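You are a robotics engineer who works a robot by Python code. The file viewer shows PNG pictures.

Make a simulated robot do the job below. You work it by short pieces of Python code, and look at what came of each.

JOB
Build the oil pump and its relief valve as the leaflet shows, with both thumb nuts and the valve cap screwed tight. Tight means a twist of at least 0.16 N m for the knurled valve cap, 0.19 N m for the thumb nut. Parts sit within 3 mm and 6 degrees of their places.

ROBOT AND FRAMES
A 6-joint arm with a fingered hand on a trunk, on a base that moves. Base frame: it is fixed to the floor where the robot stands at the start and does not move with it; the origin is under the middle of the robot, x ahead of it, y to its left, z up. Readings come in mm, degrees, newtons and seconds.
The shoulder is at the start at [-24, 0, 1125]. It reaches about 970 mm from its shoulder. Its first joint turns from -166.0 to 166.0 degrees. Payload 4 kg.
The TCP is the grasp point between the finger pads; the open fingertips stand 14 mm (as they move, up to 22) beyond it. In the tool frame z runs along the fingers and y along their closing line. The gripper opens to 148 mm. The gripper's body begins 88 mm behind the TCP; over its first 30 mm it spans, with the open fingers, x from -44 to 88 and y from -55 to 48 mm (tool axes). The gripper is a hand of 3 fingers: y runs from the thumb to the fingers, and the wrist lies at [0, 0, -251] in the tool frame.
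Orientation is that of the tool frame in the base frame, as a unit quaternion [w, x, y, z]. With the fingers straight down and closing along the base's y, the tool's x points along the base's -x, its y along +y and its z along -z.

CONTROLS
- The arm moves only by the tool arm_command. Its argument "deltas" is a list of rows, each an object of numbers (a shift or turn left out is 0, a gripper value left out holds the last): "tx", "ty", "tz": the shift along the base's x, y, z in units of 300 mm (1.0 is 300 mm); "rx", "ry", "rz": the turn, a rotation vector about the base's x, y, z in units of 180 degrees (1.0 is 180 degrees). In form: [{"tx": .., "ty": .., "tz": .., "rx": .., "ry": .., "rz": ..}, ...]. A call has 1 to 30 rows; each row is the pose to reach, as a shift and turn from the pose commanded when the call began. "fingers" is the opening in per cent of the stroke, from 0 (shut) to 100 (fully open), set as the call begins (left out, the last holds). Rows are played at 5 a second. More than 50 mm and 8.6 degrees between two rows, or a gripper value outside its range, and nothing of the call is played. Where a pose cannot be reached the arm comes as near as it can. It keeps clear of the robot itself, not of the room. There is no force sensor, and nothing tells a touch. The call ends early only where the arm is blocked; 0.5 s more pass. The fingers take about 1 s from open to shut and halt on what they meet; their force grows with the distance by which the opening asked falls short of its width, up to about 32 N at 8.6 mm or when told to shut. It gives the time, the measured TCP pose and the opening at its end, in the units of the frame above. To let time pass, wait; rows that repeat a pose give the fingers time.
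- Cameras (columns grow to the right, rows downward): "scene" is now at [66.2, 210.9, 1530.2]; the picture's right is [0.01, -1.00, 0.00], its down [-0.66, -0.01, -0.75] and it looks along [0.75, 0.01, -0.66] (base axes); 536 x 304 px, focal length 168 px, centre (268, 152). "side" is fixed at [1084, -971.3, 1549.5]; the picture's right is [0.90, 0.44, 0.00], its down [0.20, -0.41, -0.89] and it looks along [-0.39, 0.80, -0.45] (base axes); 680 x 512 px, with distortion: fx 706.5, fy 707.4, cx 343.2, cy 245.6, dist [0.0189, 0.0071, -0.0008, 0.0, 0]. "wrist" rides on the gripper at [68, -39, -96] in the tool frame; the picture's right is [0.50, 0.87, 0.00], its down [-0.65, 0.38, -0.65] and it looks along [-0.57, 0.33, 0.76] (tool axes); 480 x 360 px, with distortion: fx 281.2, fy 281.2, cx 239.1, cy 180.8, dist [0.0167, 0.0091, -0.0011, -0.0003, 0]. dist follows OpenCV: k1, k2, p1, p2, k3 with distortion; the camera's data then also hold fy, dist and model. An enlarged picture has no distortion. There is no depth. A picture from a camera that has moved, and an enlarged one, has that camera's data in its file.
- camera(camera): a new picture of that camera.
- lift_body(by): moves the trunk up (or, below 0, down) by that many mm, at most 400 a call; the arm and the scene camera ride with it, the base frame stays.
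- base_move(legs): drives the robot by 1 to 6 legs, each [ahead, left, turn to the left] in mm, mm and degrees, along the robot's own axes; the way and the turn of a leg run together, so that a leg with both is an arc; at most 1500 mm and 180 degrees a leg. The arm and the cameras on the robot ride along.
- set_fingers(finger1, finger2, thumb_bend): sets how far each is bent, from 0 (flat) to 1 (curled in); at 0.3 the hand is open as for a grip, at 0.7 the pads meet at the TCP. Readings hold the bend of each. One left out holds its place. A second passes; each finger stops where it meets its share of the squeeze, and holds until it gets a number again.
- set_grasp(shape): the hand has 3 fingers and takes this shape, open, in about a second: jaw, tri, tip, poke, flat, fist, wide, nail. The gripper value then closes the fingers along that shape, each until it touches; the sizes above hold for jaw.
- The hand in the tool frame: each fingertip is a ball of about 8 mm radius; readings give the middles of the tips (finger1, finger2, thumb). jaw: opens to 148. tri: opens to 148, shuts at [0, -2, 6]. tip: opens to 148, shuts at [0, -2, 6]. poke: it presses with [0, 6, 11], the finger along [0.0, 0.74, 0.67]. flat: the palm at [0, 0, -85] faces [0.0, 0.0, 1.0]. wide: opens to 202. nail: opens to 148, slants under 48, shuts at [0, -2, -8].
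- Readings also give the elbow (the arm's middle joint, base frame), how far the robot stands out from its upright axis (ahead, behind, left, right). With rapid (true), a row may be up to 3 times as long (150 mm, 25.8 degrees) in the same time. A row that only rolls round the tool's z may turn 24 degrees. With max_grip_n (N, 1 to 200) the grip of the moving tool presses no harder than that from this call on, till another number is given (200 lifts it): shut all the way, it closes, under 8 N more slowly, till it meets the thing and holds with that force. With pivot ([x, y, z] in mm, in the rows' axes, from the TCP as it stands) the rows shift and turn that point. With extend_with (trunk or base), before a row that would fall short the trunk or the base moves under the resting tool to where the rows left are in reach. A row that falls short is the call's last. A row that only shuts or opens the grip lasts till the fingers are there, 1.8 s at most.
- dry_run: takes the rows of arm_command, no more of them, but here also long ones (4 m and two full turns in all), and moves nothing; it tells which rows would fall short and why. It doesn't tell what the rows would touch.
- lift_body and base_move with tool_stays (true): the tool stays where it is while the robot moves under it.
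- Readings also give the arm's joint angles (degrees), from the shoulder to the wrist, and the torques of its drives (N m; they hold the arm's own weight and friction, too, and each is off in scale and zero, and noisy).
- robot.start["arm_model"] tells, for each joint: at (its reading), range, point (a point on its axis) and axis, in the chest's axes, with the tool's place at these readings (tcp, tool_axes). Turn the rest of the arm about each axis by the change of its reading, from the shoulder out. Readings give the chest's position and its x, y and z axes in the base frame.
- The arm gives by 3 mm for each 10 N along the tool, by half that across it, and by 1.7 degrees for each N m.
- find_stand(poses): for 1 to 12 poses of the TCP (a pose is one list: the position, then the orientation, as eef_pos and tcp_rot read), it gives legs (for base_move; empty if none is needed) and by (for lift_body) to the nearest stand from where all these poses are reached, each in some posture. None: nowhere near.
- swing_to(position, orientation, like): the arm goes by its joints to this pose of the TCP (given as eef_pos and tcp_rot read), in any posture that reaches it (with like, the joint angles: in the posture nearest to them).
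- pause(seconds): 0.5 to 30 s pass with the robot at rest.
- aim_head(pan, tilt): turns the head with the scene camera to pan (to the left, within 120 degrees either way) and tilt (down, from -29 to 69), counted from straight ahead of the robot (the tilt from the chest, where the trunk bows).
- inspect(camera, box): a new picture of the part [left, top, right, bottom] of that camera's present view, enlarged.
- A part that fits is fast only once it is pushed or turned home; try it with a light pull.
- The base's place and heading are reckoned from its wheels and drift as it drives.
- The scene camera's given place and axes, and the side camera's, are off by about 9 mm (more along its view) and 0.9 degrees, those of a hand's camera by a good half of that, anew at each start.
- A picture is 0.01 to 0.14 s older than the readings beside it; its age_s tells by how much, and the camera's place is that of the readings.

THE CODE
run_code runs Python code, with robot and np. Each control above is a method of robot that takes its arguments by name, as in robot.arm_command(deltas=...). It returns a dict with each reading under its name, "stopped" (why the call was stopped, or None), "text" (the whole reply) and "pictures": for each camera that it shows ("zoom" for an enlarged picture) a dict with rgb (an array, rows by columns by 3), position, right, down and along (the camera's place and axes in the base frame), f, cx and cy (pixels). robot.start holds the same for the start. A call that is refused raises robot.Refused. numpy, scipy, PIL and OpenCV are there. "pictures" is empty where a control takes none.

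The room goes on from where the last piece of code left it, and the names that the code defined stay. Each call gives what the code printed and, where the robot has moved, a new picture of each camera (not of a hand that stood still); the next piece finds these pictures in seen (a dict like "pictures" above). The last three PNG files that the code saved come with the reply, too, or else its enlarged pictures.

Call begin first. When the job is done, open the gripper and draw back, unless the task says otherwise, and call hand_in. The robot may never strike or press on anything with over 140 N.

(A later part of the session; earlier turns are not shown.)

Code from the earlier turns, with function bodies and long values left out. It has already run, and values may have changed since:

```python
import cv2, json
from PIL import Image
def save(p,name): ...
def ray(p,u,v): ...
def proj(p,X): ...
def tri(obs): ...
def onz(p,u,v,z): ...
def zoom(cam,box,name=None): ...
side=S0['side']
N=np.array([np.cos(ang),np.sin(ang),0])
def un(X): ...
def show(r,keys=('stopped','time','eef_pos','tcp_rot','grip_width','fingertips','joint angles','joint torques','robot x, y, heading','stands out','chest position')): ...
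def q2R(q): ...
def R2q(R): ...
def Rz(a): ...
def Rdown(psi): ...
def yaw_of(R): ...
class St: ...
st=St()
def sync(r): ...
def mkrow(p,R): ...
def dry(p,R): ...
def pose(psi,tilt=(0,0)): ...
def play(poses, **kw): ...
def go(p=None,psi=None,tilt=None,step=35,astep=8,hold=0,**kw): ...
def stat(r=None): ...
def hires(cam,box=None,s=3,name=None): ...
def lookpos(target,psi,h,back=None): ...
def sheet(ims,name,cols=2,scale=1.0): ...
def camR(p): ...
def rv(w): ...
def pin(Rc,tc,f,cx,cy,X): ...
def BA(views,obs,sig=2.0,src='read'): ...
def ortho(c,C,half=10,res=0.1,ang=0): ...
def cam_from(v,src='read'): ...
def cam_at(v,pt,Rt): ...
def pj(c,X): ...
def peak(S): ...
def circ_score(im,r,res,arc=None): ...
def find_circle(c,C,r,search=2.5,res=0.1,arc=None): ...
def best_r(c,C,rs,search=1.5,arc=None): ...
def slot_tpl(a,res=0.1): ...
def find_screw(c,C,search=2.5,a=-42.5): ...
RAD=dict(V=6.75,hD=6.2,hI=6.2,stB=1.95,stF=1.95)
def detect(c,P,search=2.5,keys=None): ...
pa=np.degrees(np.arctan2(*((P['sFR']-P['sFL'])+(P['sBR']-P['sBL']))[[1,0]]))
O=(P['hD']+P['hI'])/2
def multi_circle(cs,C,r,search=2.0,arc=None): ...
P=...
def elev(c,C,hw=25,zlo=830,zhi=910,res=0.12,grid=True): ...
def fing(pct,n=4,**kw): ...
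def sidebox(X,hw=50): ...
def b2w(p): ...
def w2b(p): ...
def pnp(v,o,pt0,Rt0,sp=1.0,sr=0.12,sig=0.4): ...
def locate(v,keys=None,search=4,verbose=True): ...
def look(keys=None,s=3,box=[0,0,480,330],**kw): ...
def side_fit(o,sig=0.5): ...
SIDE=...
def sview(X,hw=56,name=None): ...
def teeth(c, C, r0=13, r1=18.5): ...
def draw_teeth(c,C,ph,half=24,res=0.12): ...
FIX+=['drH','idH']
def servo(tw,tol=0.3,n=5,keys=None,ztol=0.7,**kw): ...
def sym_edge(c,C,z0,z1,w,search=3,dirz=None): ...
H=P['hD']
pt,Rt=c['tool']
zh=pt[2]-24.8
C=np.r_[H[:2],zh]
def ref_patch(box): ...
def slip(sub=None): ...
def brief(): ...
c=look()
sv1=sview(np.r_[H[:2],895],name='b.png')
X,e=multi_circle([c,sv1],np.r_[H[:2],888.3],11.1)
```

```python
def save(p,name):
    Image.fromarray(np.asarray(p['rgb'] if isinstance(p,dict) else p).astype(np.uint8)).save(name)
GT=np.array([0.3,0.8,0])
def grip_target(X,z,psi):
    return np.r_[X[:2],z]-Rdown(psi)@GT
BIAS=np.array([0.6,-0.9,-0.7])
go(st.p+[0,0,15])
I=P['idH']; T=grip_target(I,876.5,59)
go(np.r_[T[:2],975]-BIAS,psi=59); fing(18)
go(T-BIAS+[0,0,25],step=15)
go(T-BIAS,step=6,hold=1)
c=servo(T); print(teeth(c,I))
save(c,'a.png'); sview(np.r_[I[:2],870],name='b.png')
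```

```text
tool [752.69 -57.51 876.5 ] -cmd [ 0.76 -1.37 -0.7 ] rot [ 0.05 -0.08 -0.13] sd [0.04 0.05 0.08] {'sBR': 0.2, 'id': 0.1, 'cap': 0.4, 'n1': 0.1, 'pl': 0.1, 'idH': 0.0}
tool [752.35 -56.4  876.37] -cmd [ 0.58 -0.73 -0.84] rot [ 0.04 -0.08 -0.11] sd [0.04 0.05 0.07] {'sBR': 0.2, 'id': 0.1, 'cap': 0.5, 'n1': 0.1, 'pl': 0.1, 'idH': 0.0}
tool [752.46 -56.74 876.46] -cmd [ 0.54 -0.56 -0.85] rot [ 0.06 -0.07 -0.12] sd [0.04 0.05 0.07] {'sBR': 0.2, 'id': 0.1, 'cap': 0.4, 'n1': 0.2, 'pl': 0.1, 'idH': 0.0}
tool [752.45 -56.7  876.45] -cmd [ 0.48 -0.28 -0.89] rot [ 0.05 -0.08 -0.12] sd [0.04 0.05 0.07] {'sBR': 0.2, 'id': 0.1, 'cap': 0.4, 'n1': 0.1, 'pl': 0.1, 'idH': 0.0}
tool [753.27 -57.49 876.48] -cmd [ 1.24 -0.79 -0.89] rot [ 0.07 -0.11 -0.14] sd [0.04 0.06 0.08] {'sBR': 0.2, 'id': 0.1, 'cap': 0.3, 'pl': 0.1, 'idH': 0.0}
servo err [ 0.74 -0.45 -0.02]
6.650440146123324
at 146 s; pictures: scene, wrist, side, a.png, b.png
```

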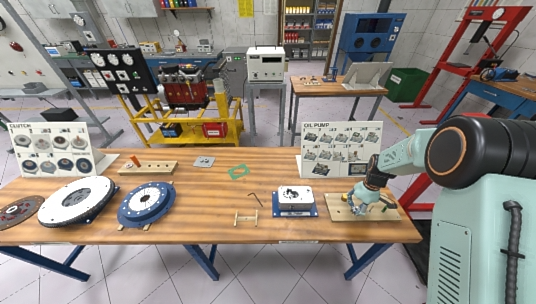

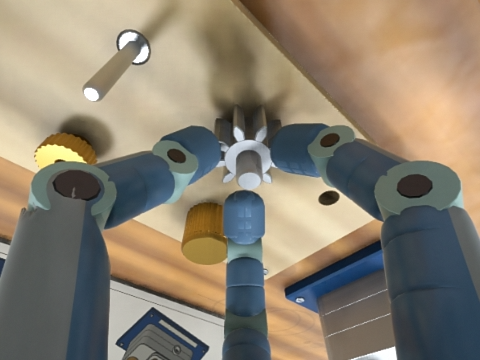

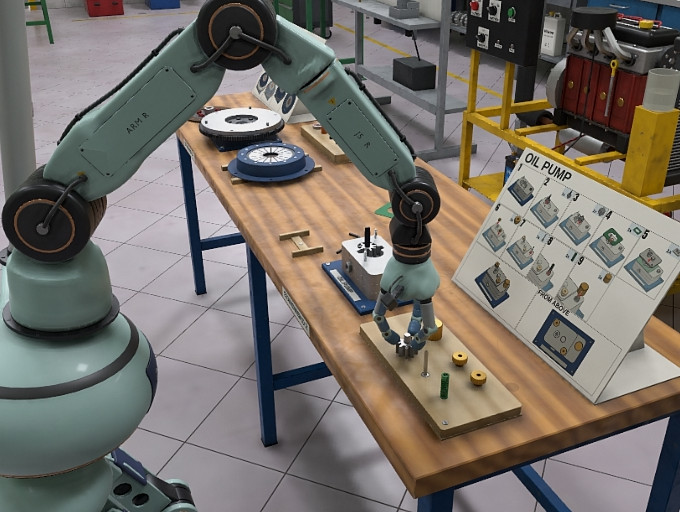

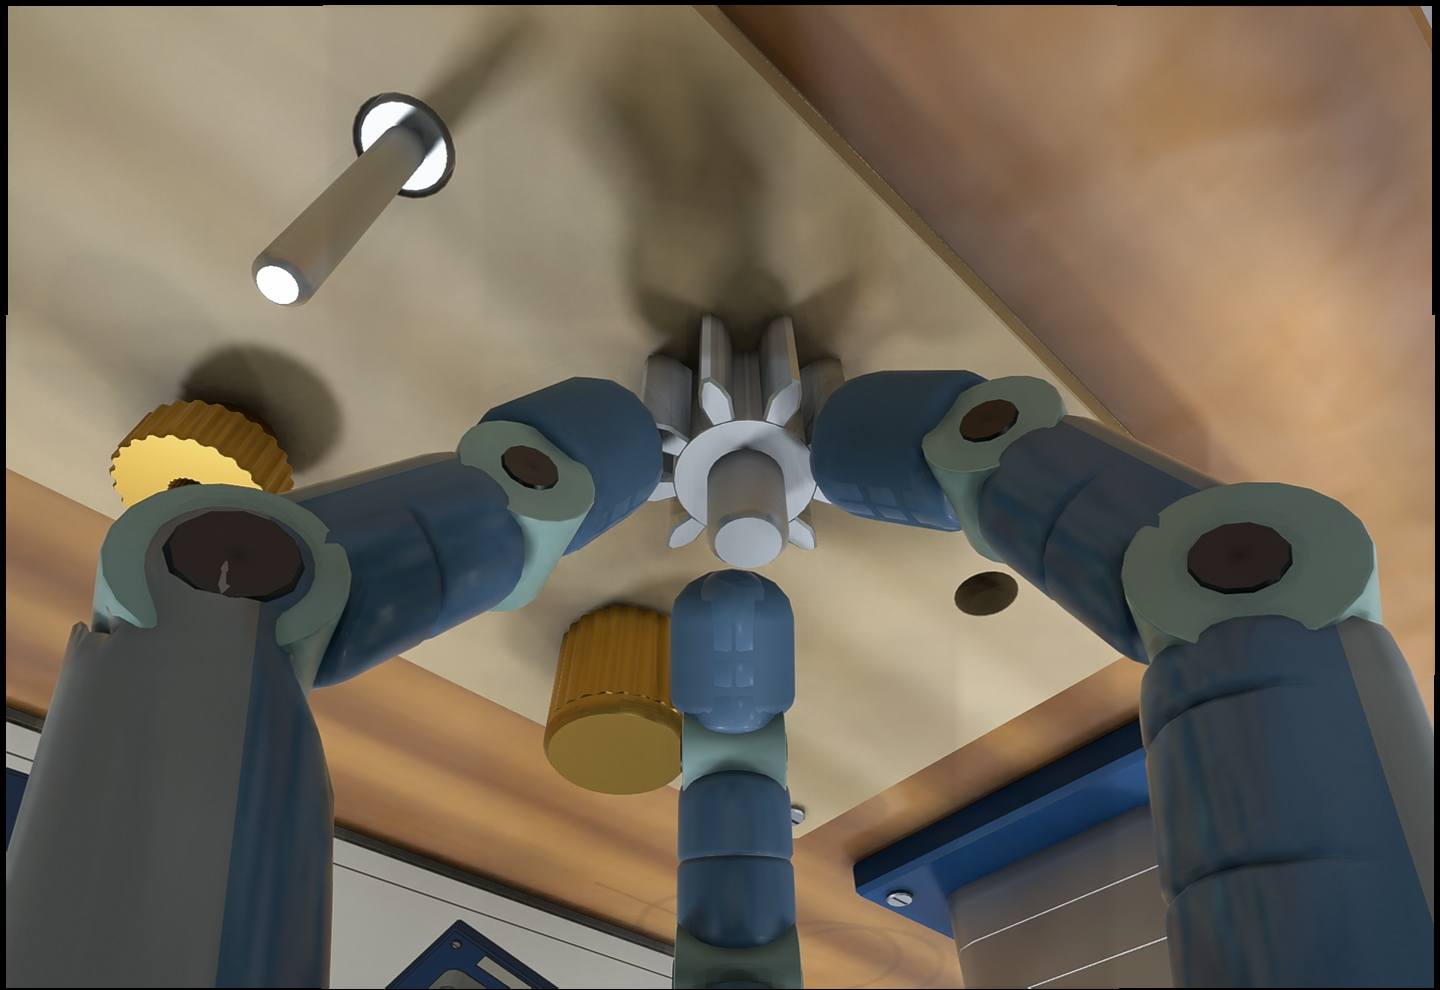

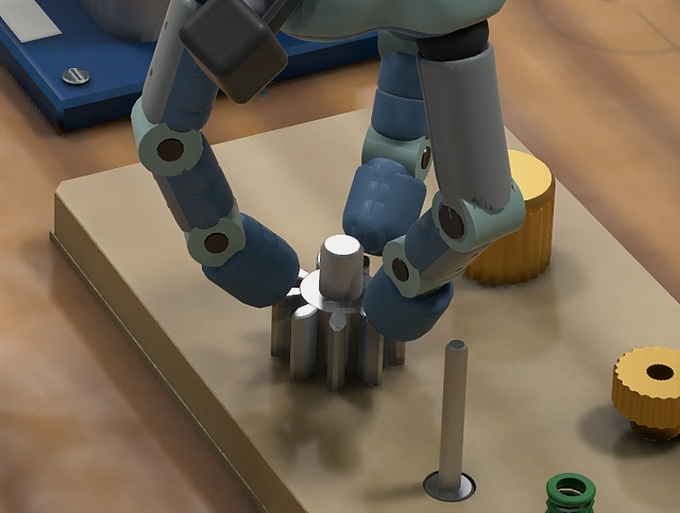

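```python
c=servo(T,tol=0.45,n=6)
r=fing(0,n=5,max_grip_n=15); stat()
for k in ('id','idH'): FIX.remove(k)
c=look(); pt,Rt=c['tool']; idtop_t=Rt.T@(P['id']-pt); print(idtop_t, find_circle(c,P['id'],4.85)[0]-P['id'])
ref_patch([208,105,288,165+30]); save(st.ref,'c.png'); st.sub=(150,10,330,170)
go(st.p+[0,0,8],step=2); brief(); print(slip())
go(st.p+[0,0,20],step=4); brief(); print(slip())
go(np.r_[st.p[:2],985],step=20); brief(); print(slip())
HI=P['hI']
go(np.r_[HI[:2]+[30,-30],985],psi=-7,hold=1); brief(); print(slip())
c=look(); pt,Rt=c['tool']; C=pt+Rt@idtop_t; C[:2]=pt[:2]; zt_=C[2]
sv1=sview(C-[0,0,20],name='b.png')
print('side low',sym_edge(sv1,C,zt_-48,zt_-45,5.9))
print('side hub',sym_edge(sv1,C,zt_-16,zt_-14,11.1))
print('top',find_circle(c,C,4.85)[0]-C,find_circle(sv1,C,4.85)[0]-C)
sheet([elev(sv1,C,25,zt_-70,zt_+15),elev(c,C,25,zt_-70,zt_+15)],'a.png',2)
```

```text
tool [753.28 -57.48 876.47] -cmd [ 1.25 -0.78 -0.91] rot [ 0.06 -0.08 -0.13] sd [0.04 0.05 0.07] {'sBR': 0.2, 'id': 0.1, 'cap': 0.4, 'n1': 0.1, 'pl': 0.0, 'idH': 0.0}
tool [751.75 -57.54 876.43] -cmd [ 0.46 -1.28 -0.98] rot [ 0.06 -0.16 -0.14] sd [0.04 0.06 0.08] {'sBR': 0.2, 'id': 0.1, 'cap': 0.4, 'pl': 0.1, 'idH': 0.1}
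tool [752.41 -56.92 876.56] -cmd [ 0.5  -1.06 -0.9 ] rot [ 0.06 -0.1  -0.13] sd [0.04 0.05 0.07] {'sBR': 0.2, 'id': 0.1, 'cap': 0.4, 'n1': 0.2, 'pl': 0.1, 'idH': 0.1}
servo err [-0.12  0.12  0.06]
t 148.7 cmd [751.91 -55.86 877.46] psi 59.0 err [ 0.79 -0.84 -1.06] rot [0.   0.   0.08] w 12.0 
   j [17.8, 35.0, 0.0, 99.9, 3.7, 37.8, -122.8] tq [0.38, -20.21, 0.1, -4.68, 0.11, 0.22, 0.04] 
   tips [[12.3, 6.0, 4.3], [-10.3, 4.6, 4.0], [0.5, -8.0, 5.1]]
tool [752.78 -56.8  876.49] -cmd [ 0.87 -0.94 -0.97] rot [ 0.04 -0.1  -0.16] sd [0.11 0.08 0.2 ] {'sBR': 0.3, 'cap': 0.6, 'n1': 0.0, 'pl': 0.1}
[0.63 0.91 1.16] [-2.19  1.86  0.  ]
z cmd 885.5 err [-0.11 -0.74 -2.16] tq [0.84, -21.05, 0.05, -5.38, 0.03, 0.12, 0.03] w 11.7 [-0.83 -5.86  0.64]
z cmd 905.5 err [ 0.39 -1.34 -0.76] tq [1.02, -20.17, 0.21, -5.7, -0.01, 0.07, 0.01] w 12.2 [ -4.93 -10.     0.22]
z cmd 985.0 err [ 1.59 -0.54 -1.5 ] tq [0.94, -19.96, 0.25, -6.14, 0.02, 0.06, -0.01] w 12.2 [ 70.94 107.74   0.24]
z cmd 985.0 err [ 0.79 -1.68 -1.3 ] tq [-0.65, -20.63, 0.18, -6.74, 0.07, -0.07, -0.03] w 11.5 [-90.41 116.09   0.3 ]
tool [629.31 135.46 983.3 ] -cmd [ 0.81 -1.02 -1.7 ] rot [-0.34 -0.24  0.1 ] sd [0.11 0.14 0.12] {'sFR': 0.0, 'tBL': 0.0, 'stB': 0.1, 'stF': 0.2, 'V': 3.1, 'hI': 0.2}
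side low (0.74, 5.9, array([0.93, 0.36, 0.  ]))
side hub (-2.94, 11.25, array([0.93, 0.36, 0.  ]))
top [-0.3  2.5  0. ] [-2.5   1.92  0.  ]
at 155 s; pictures: scene, wrist, side, c.png, b.png, a.png
```

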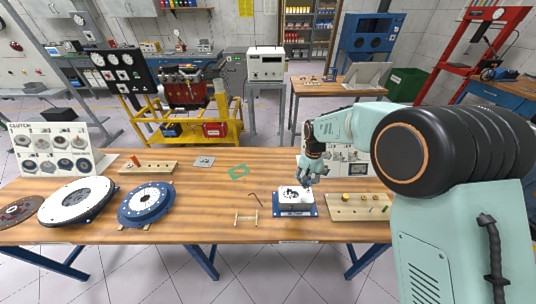

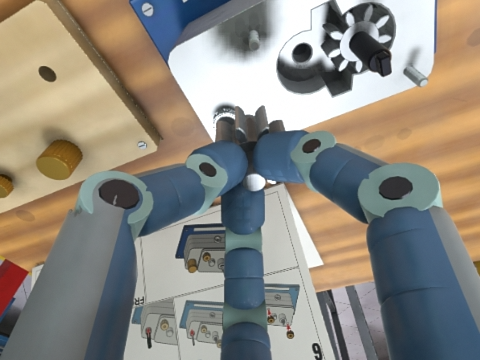

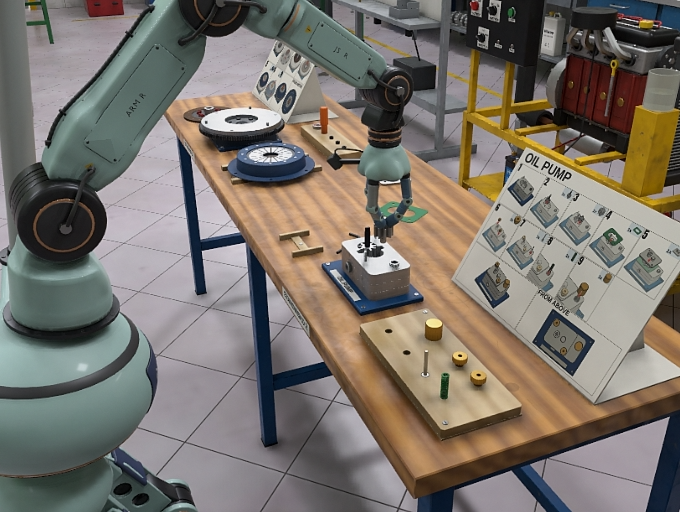

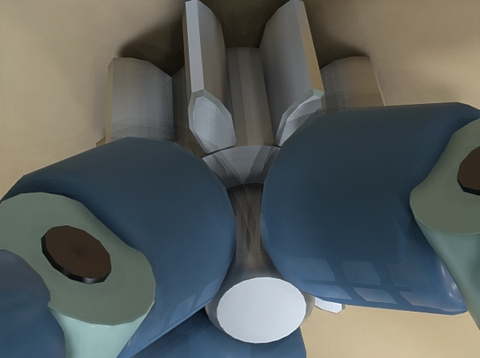

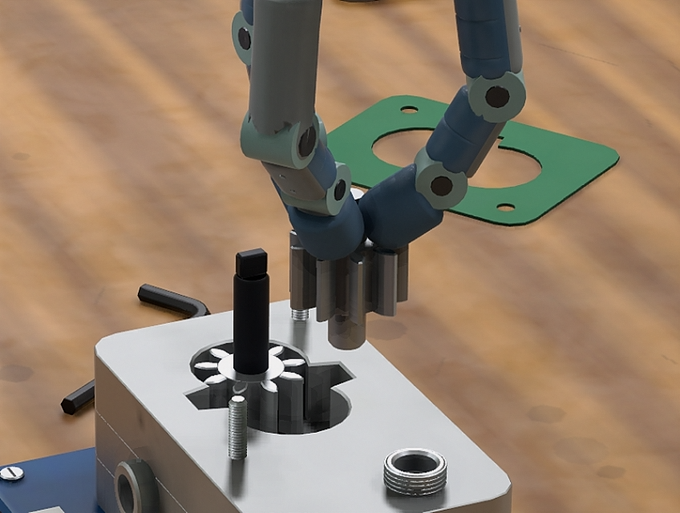

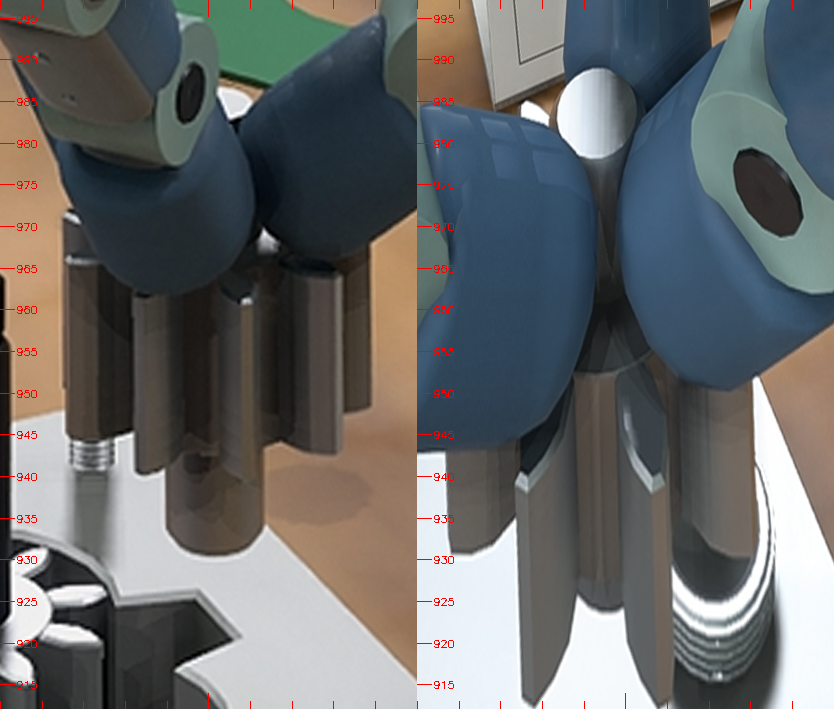

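```python
def lat(c,C):
    d=np.array(C)-c['position']; d[2]=0; d/=np.linalg.norm(d); return np.array([d[1],-d[0],0])
def put_axis(Xw,off_t,psi,tilt=(0,0)):
    # TCP target (world) so that the tool-frame point off_t lies at Xw
    return np.array(Xw)-Rz(st.Wy)@pose(psi,tilt)@off_t
off=Rdown(-7).T@np.array([-0.5,3.23,0]); print(off)
def report_idler(c,sv1,name):
    pt,Rt=c['tool']; zt_=pt[2]+0.2; C=np.r_[HI[:2],zt_]
    print('side low',sym_edge(sv1,C,zt_-48,zt_-45,5.9),'side teeth',sym_edge(sv1,C,zt_-32,zt_-22,18.4))
    print('wr top',sym_edge(c,C,zt_-1,zt_+1,4.85),'wr teeth',sym_edge(c,C,zt_-46,zt_-42,18.4))
    return [elev(sv1,C,25,zt_-70,zt_+15),elev(c,C,25,zt_-70,zt_+15)]
go(put_axis(np.r_[HI[:2],985],off,-7)-BIAS); go(st.p+[0,0,-12],step=6,hold=1)
c=look(); sv1=sview(np.r_[HI[:2],940]); A=report_idler(c,sv1,'a.png'); c1=c
go(st.p+[0,0,5])
go(put_axis(np.r_[HI[:2],978],off,47.2)-BIAS,psi=47.2);go(st.p+[0,0,-12],step=6,hold=1)
c=look(); sv1=sview(np.r_[HI[:2],930],name='b.png'); B=report_idler(c,sv1,'a.png')
sheet(A+B,'a.png',4); save(c,'c.png')
```

```text
[0.89 3.14 0.  ]
tool [599.25 163.94 972.64] -cmd [ 0.84 -0.21 -1.06] rot [-0.17 -0.12  0.12] sd [0.09 0.09 0.1 ] {'sBL': 0.2, 'sFR': 0.1, 'tBL': 0.1, 'stB': 0.0, 'stF': 0.1, 'V': 0.3, 'hI': 0.1}
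side low (0.56, 5.9, array([0.93, 0.38, 0.  ])) side teeth (0.66, 18.65, array([0.93, 0.38, 0.  ]))
wr top (-0.84, 4.75, array([ 0.45, -0.89,  0.  ])) wr teeth (-0.46, 18.6, array([ 0.45, -0.89,  0.  ]))
tool [600.52 164.03 965.69] -cmd [-0.3  -1.87 -1.01] rot [-0.03 -0.19 -0.03] sd [0.09 0.1  0.14] {'sFL': 0.1, 'stB': 0.2, 'stF': 0.1, 'V': 0.0, 'hI': 0.1}
side low (-1.06, 6.2, array([0.93, 0.38, 0.  ])) side teeth (-1.36, 18.65, array([0.93, 0.38, 0.  ]))
wr top (-0.96, 4.6, array([ 0.99, -0.16,  0.  ])) wr teeth (-0.66, 18.8, array([ 0.99, -0.16,  0.  ]))
at 160 s; pictures: scene, wrist, side, b.png, a.png, c.png
```

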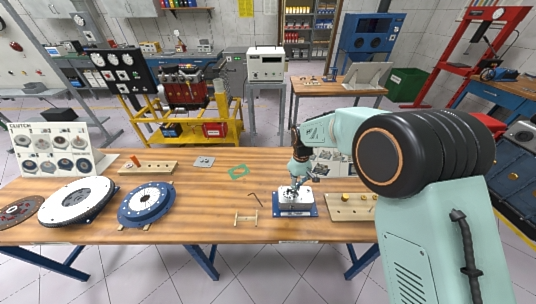

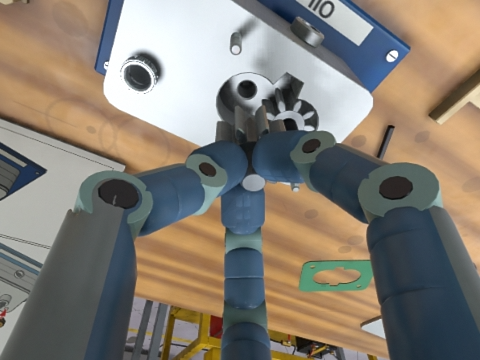

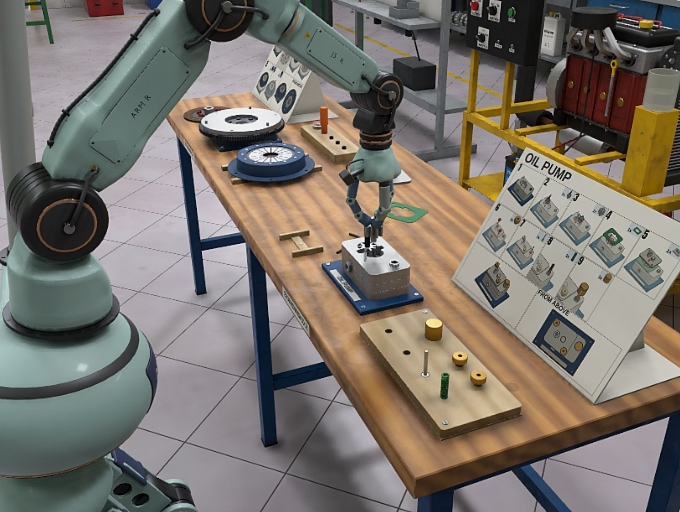

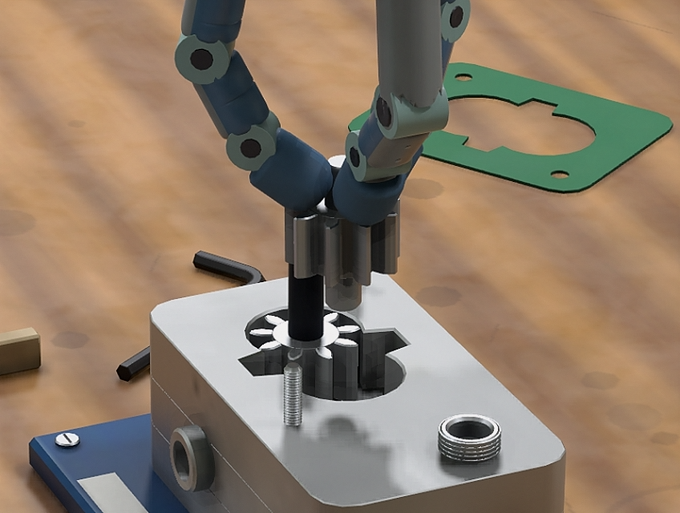

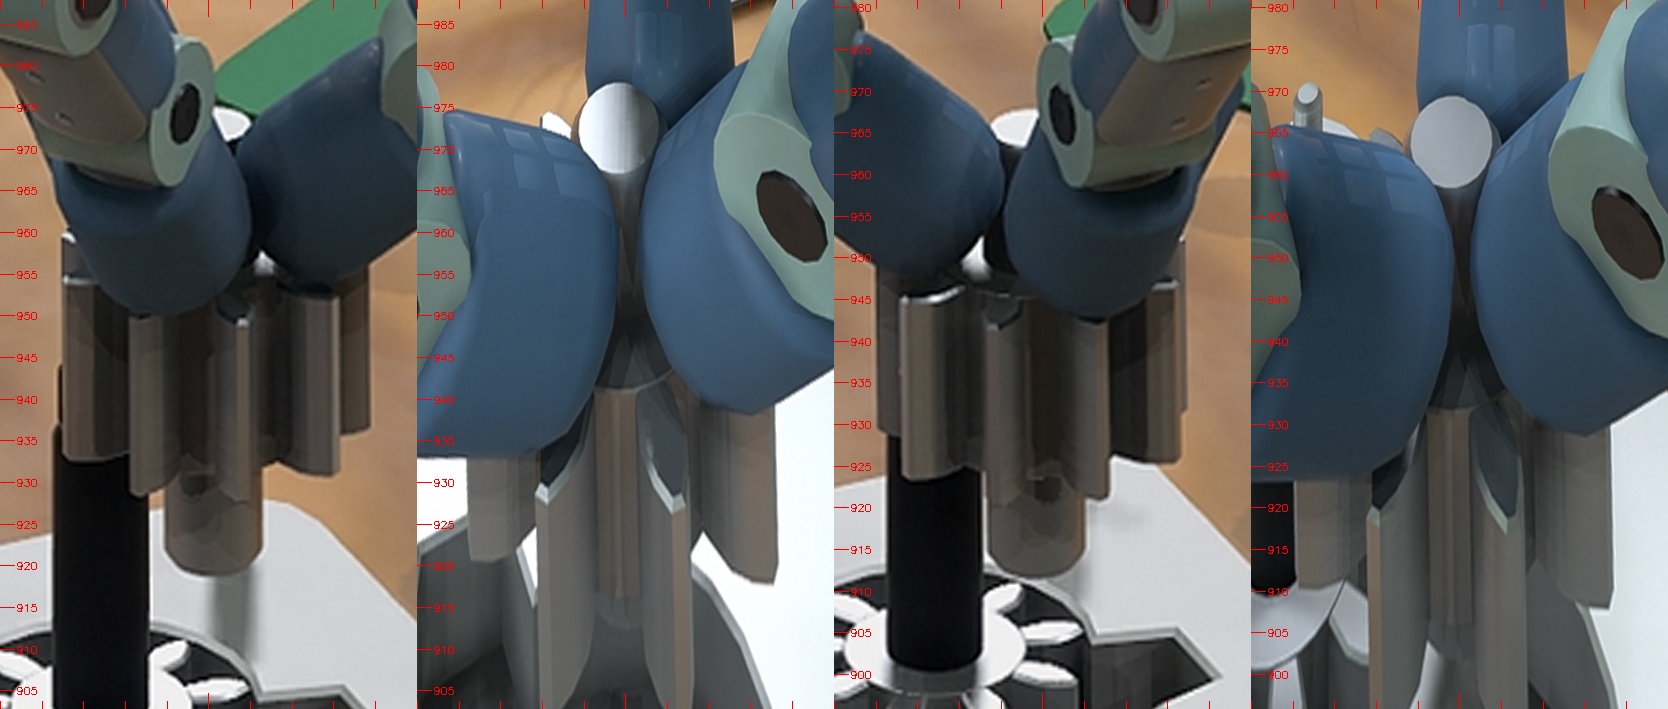

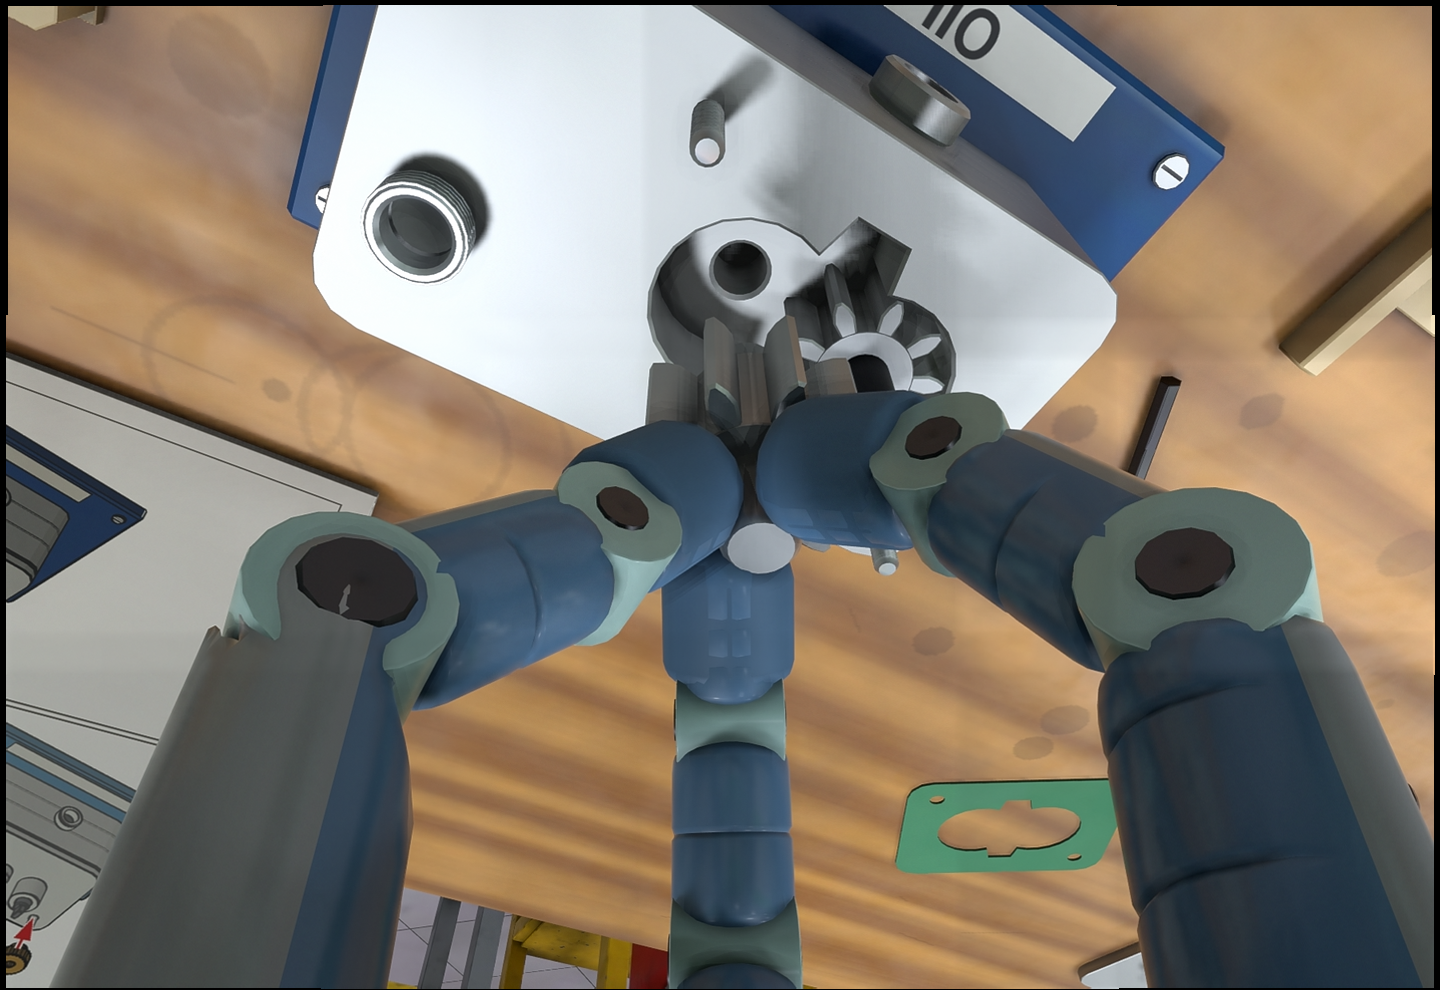

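```python
off=Rdown(-7).T@np.array([-0.41,3.21,0]); psi=45.8
T=put_axis(np.r_[HI[:2],931],off,psi)
go(st.p+[0.8,0.9,-10],psi=psi,step=5)
go(np.r_[st.p[:2],932],step=5,hold=1)
c=servo(T,tol=0.4,n=6)
ref_patch([208,140,288,200]); st.sub=(190,190,350,320); save(st.ref,'c.png')
def descend(steps,maxslip=25,maxerr=2.0,dtq=4):
    t0=st.r['joint torques'][1]
    for dz in steps:
        go(st.p+[0,0,-dz],step=1.5); brief(); s=slip(); print(s)
        if np.abs(s[:2]).max()>maxslip or st.r['eef_pos'][2]-st.p[2]>maxerr or st.r['joint torques'][1]-t0>dtq: print('halt'); return False
    return True
descend([3,3,2,2,3,3,3,3])
c=look(); save(c,'a.png'); sview(np.r_[HI[:2],895],name='b.png')
```

```text
tool [601.79 165.78 931.59] -cmd [ 0.18 -1.02 -0.41] rot [-0.15 -0.16  0.15] sd [0.05 0.06 0.1 ] {'sFL': 0.0, 'stB': 0.1, 'stF': 0.0, 'V': 0.1}
tool [601.14 165.04 930.42] -cmd [ 0.01 -0.85 -1.  ] rot [-0.16 -0.16  0.16] sd [0.05 0.06 0.1 ] {'sFL': 0.0, 'stB': 0.1, 'stF': 0.1, 'V': 0.0}
servo err [-0.17  0.17 -0.58]
z cmd 928.4 err [ 0.47 -0.59 -0.21] tq [-0.37, -22.31, 0.07, -6.26, -0.01, 0.01, 0.01] w 12.4 [-1.09  0.1   0.99]
z cmd 925.4 err [ 0.77 -1.39  0.29] tq [-0.32, -22.09, 0.03, -6.24, 0.02, 0.02, 0.01] w 12.4 [-1.19  0.09  0.99]
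z cmd 923.4 err [ 0.07 -0.09  0.79] tq [1.05, -19.88, 0.16, -5.27, -0.31, 0.18, 0.02] w 12.4 [0.81 4.78 0.98]
z cmd 921.4 err [ 2.07 -2.29 -2.41] tq [-0.18, -22.73, 0.08, -6.08, -0.14, 0.07, 0.06] w 12.4 [-9.23  1.33  0.85]
z cmd 918.4 err [ 0.37 -0.89 -0.91] tq [-0.49, -21.76, 0.15, -6.21, -0.12, 0.03, 0.08] w 12.4 [-8.32  1.93  0.85]
z cmd 915.4 err [ 0.67 -2.09 -0.81] tq [-0.32, -21.36, 0.23, -5.97, -0.08, -0.02, 0.05] w 12.4 [-8.25  1.55  0.84]
z cmd 912.4 err [-0.23 -1.89 -1.21] tq [-0.13, -22.18, 0.12, -5.85, -0.03, 0.08, 0.04] w 12.4 [-7.9   1.89  0.85]
z cmd 909.4 err [ 0.27 -1.29 -0.51] tq [-0.07, -22.22, 0.17, -5.52, -0.02, 0.31, 0.03] w 12.4 [-7.19  1.59  0.84]
tool [601.19 164.3  908.57] -cmd [ 0.06 -1.59 -0.85] rot [-0.07 -0.23  0.14] sd [0.04 0.05 0.07] {'sFL': 0.1, 'stB': 0.3, 'stF': 0.2, 'V': 0.3}
at 170 s; pictures: scene, wrist, side, c.png, a.png, b.png
```

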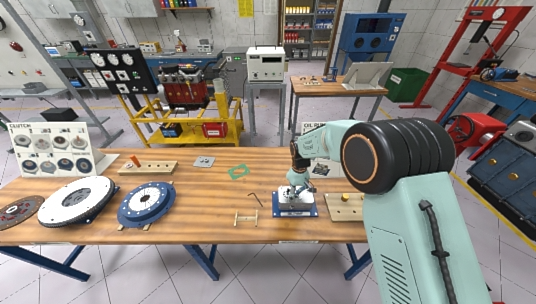

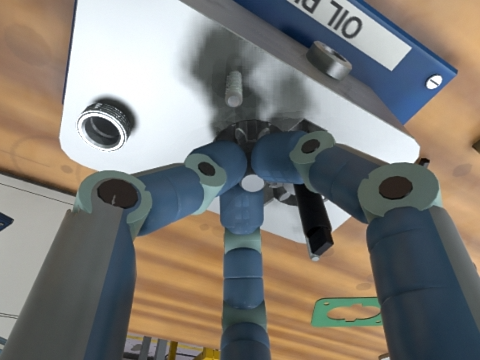

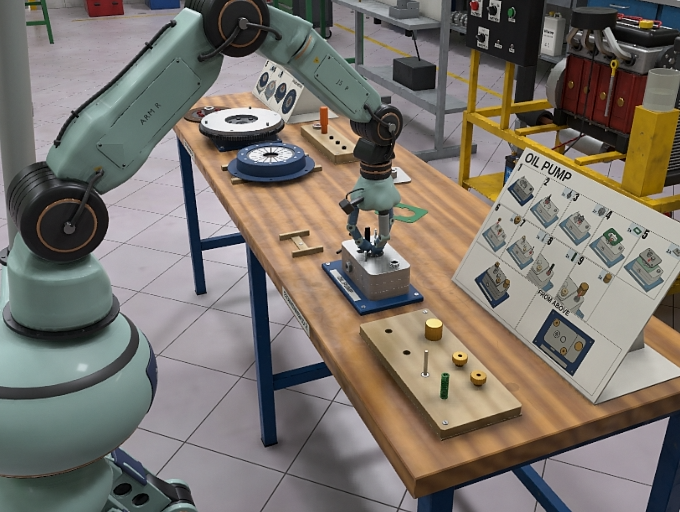

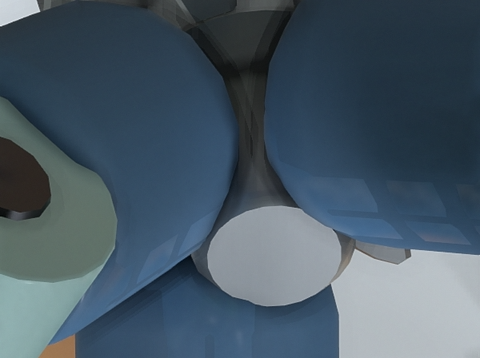

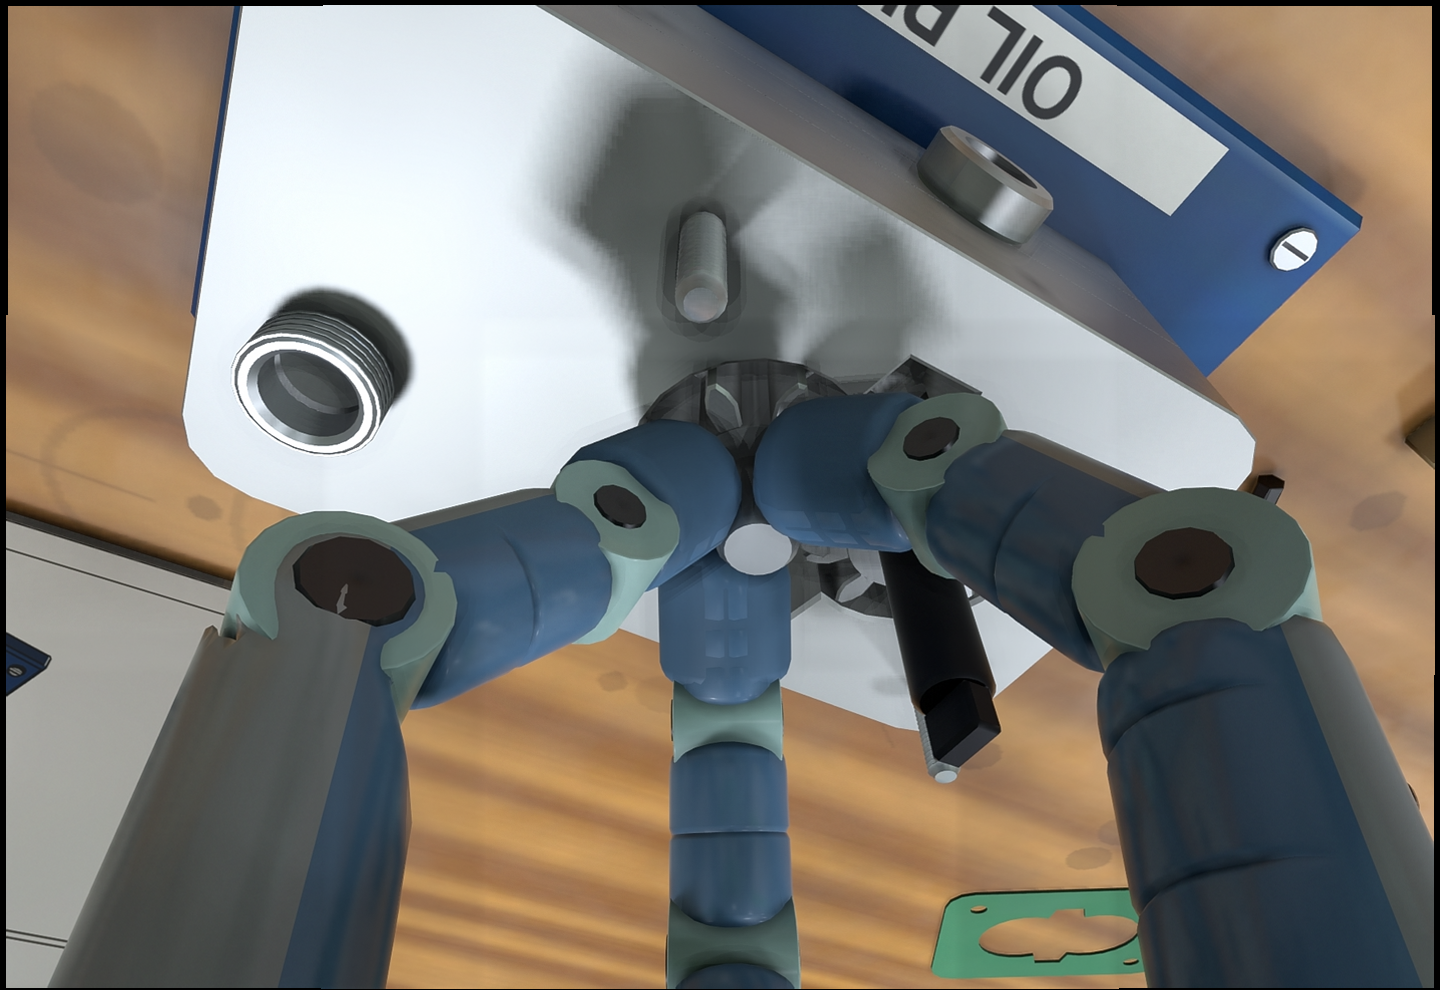

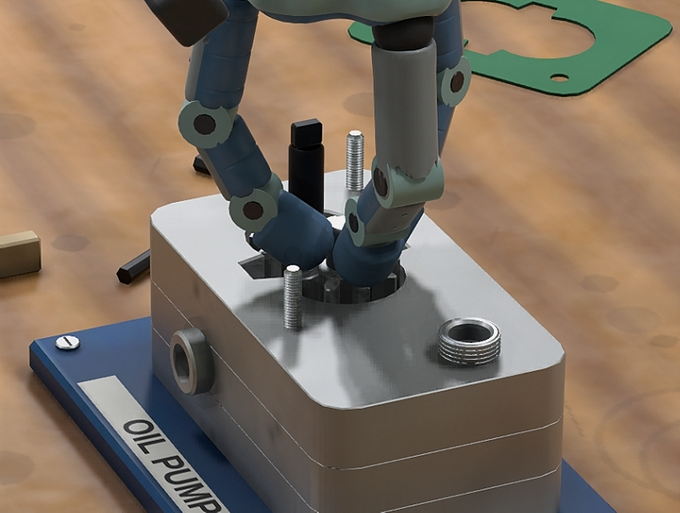

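```python
descend([2.5,2,1.5,1]); c=look()
fing(16); go(st.p+[0,0,45],step=8); fing(60)
FIX.remove('hI')
go(lookpos(np.r_[O[:2],890],10,75),psi=10,hold=1)
c=look(); sv1=sview(np.r_[O[:2],895],name='b.png')
for Hh in (H,HI):
    X,e=multi_circle([c,sv1],np.r_[Hh[:2],888.3],11.1); print(X,e,'teeth',teeth(c,X),teeth(sv1,X))
X,e=multi_circle([c,sv1],np.r_[HI[:2],903.4],4.85); print(X,e)
save(ortho(c,np.r_[O[:2],888.5],50,0.12,pa),'a.png')
```

```text
z cmd 906.9 err [ 0.27 -1.19 -0.81] tq [-0.35, -22.07, 0.12, -5.76, 0.01, 0.09, 0.02] w 12.4 [-7.26  1.42  0.85]
z cmd 904.9 err [ 0.27 -0.89 -0.51] tq [-0.51, -22.5, 0.26, -6.08, 0.06, 0.05, 0.02] w 12.3 [-7.24  1.25  0.85]
z cmd 903.4 err [-0.13 -0.89 -0.51] tq [0.08, -20.72, 0.08, -5.28, -0.26, 0.1, 0.06] w 12.5 [-5.11  4.19  0.85]
z cmd 902.4 err [-0.13 -0.89  0.39] tq [0.03, -20.06, -0.02, -4.78, -0.1, 0.14, 0.04] w 12.5 [-4.19  5.73  0.86]
tool [601.65 164.75 902.84] -cmd [ 0.52 -1.13  0.42] rot [-0.09 -0.16  0.19] sd [0.1  0.06 0.11] {'sFL': 0.2, 'stB': 0.2, 'V': 0.1}
tool [548.97 144.94 964.24] -cmd [ 0.25 -0.43 -0.76] rot [ 0.26 -0.1  -0.13] sd [0.14 0.12 0.1 ] {'sBL': 0.2, 'sFL': 0.1, 'sFR': 0.1, 'stB': 0.1, 'stF': 0.0, 'V': 0.1}
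[575.49 187.94 888.51] [0.02 0.02] teeth 39.167773914859005 39.056514368299936
[598.9  166.33 888.51] [0.06 0.06] teeth 36.39578953203678 35.77451688540151
[598.87 166.36 903.49] [0.01 0.01]
at 180 s; pictures: scene, wrist, side, b.png, a.png
```

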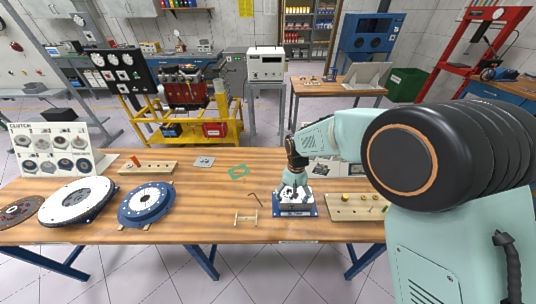

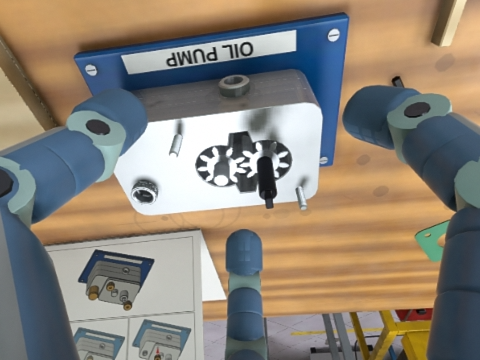

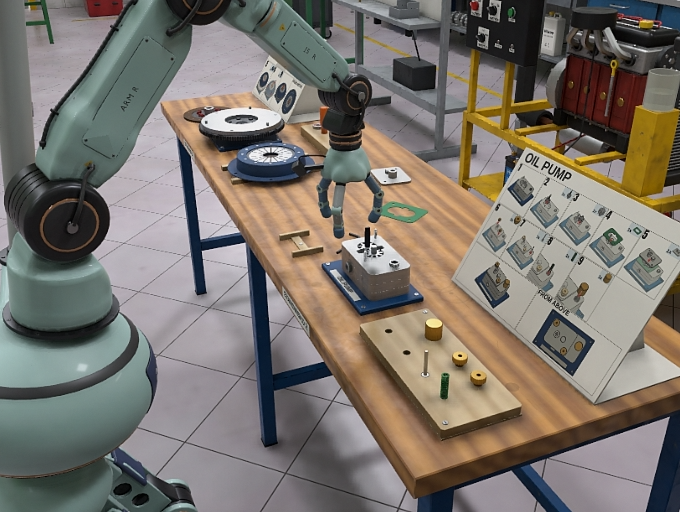

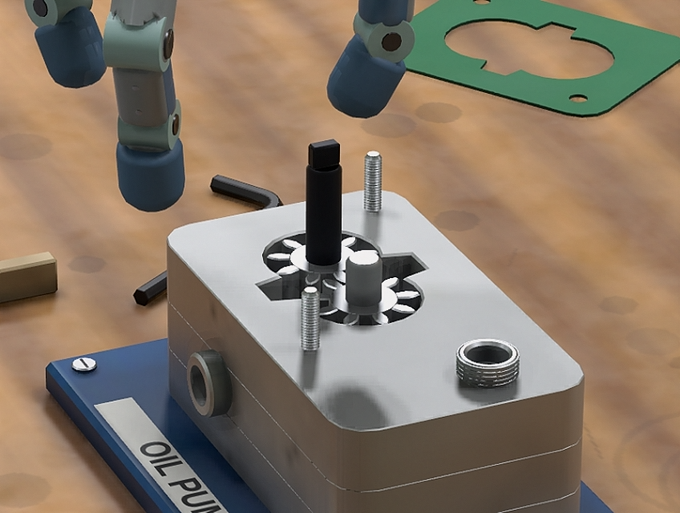

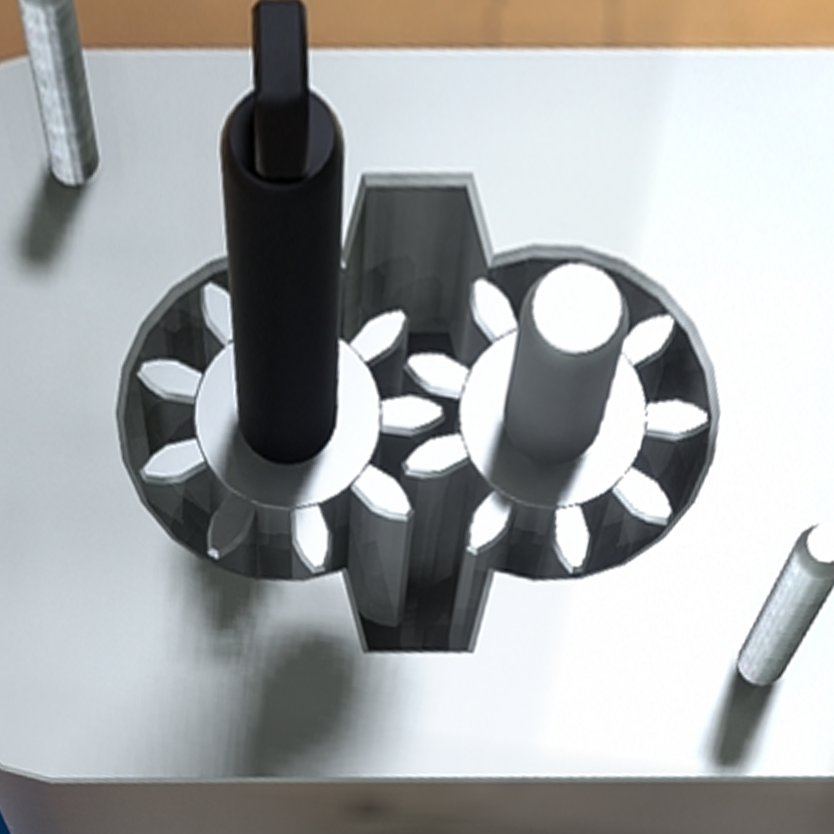

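```python
P['idT']=np.array([598.75,166.4,903.5]); RAD['idT']=4.85
fing(100)
go(np.r_[st.p[:2],1030])
ZT=823.0
g1=sview((505,530,ZT),45,'a.png'); g2=sview((390,735,ZT),45,'b.png')
sideC=dict(side); sideC.update(SIDE)
for n,uv in dict(gasket=(401,211),cover=(391,178),corner=(416,480),edge=(280,290),edge2=(161,102)).items(): print(n,onz(sideC,*uv,ZT),un(onz(sideC,*uv,ZT)))
o,d=ray(sideC,158,365); a=np.array([311,-293]); t=((a-o[:2])@d[:2])/(d[:2]@d[:2]); print('belly',o+t*d,np.linalg.norm((o+t*d)[:2]-a))
G=onz(sideC,401,211,ZT); CV=onz(sideC,391,178,ZT)
def fs(ps): 
    r=robot.find_stand(poses=[[*map(float,p),*R2q(Rdown(a))] for p,a in ps]); print(r['text'])
fs([(G,0),(G+[0,0,150],0),(O+[0,0,30],0)])
fs([(CV,0),(CV+[0,0,150],0)])
fs([(CV,0),(CV+[0,0,150],0),(G,0),(O+[0,0,30],0)])
```

```text
gasket [528.88 512.07 823.  ] [ 56.8  733.96 823.  ]
cover [427.24 705.41 823.  ] [-147.43  811.42  823.  ]
corner [ 856.71 -305.42  823.  ] [844.01 338.93 823.  ]
edge [441.17  59.49 823.  ] [291.   336.88 823.  ]
edge2 [-628.49 1069.94  823.  ] [-1179.68   384.89   823.  ]
belly [ 370.98 -237.2   820.69] 81.92333562648118
legs: [[225.0, 225.0, 0.0]]
by: 0.0
legs: [[375.0, 300.0, 0.0]]
by: -200.0
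legs: [[300.0, 300.0, 0.0]]
by: -100.0
at 182 s; pictures: scene, wrist, side, a.png, b.png
```

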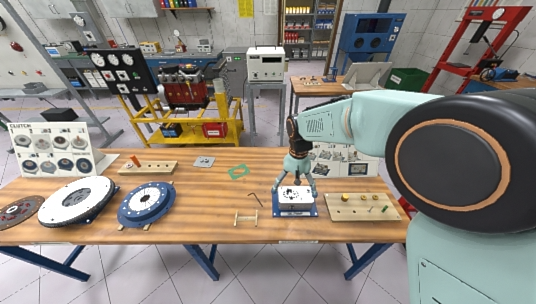

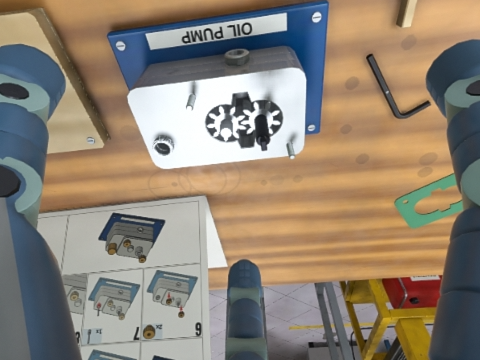

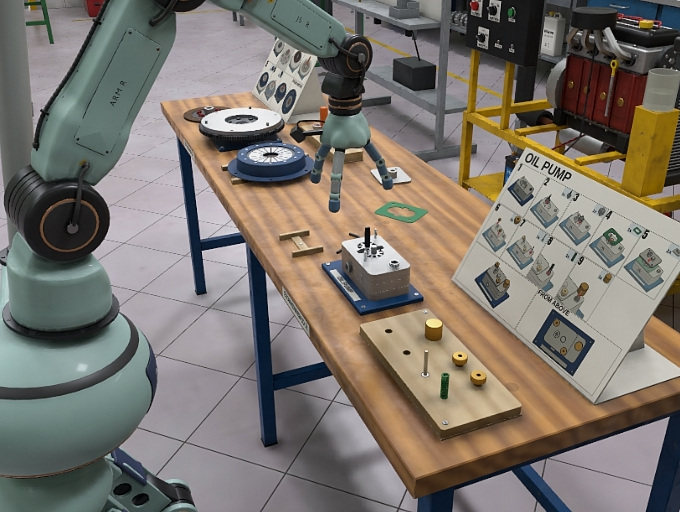

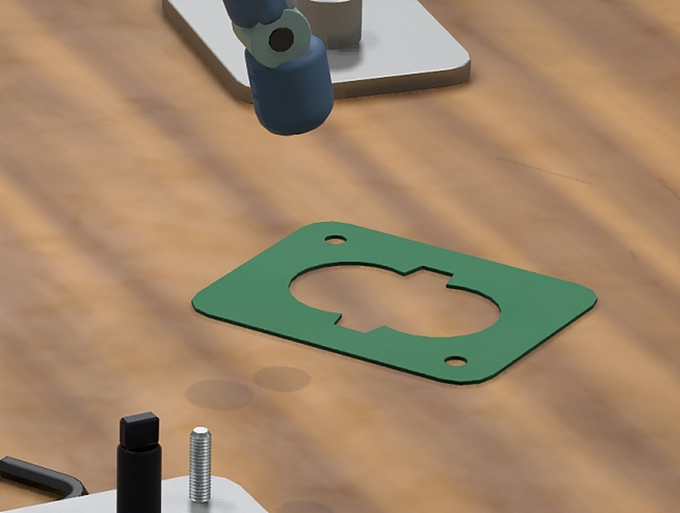

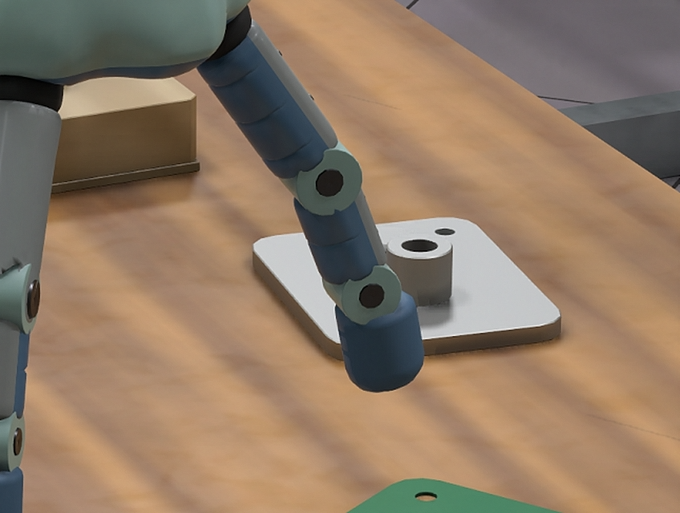

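```python
sh=np.array([296.,-310,0])
for d in (600,650,680,700,720):
    for z in (825,950):
        p=sh+N*d+[0,0,z]; print(d,z,dry(p,Rdown(-30)).split('\n')[0][:200])
zoom('side',[0,200,400,512],'a.png')
zoom('scene',[130,200,420,304],'b.png')
```

```text
600 825 every row is in reach
600 950 every row is in reach
650 825 every row is in reach
650 950 every row is in reach
680 825 every row is in reach
680 950 every row is in reach
700 825 every row is in reach
700 950 every row is in reach
720 825 every row is in reach
720 950 every row is in reach
at 182 s; pictures: scene, wrist, side, a.png, b.png
```

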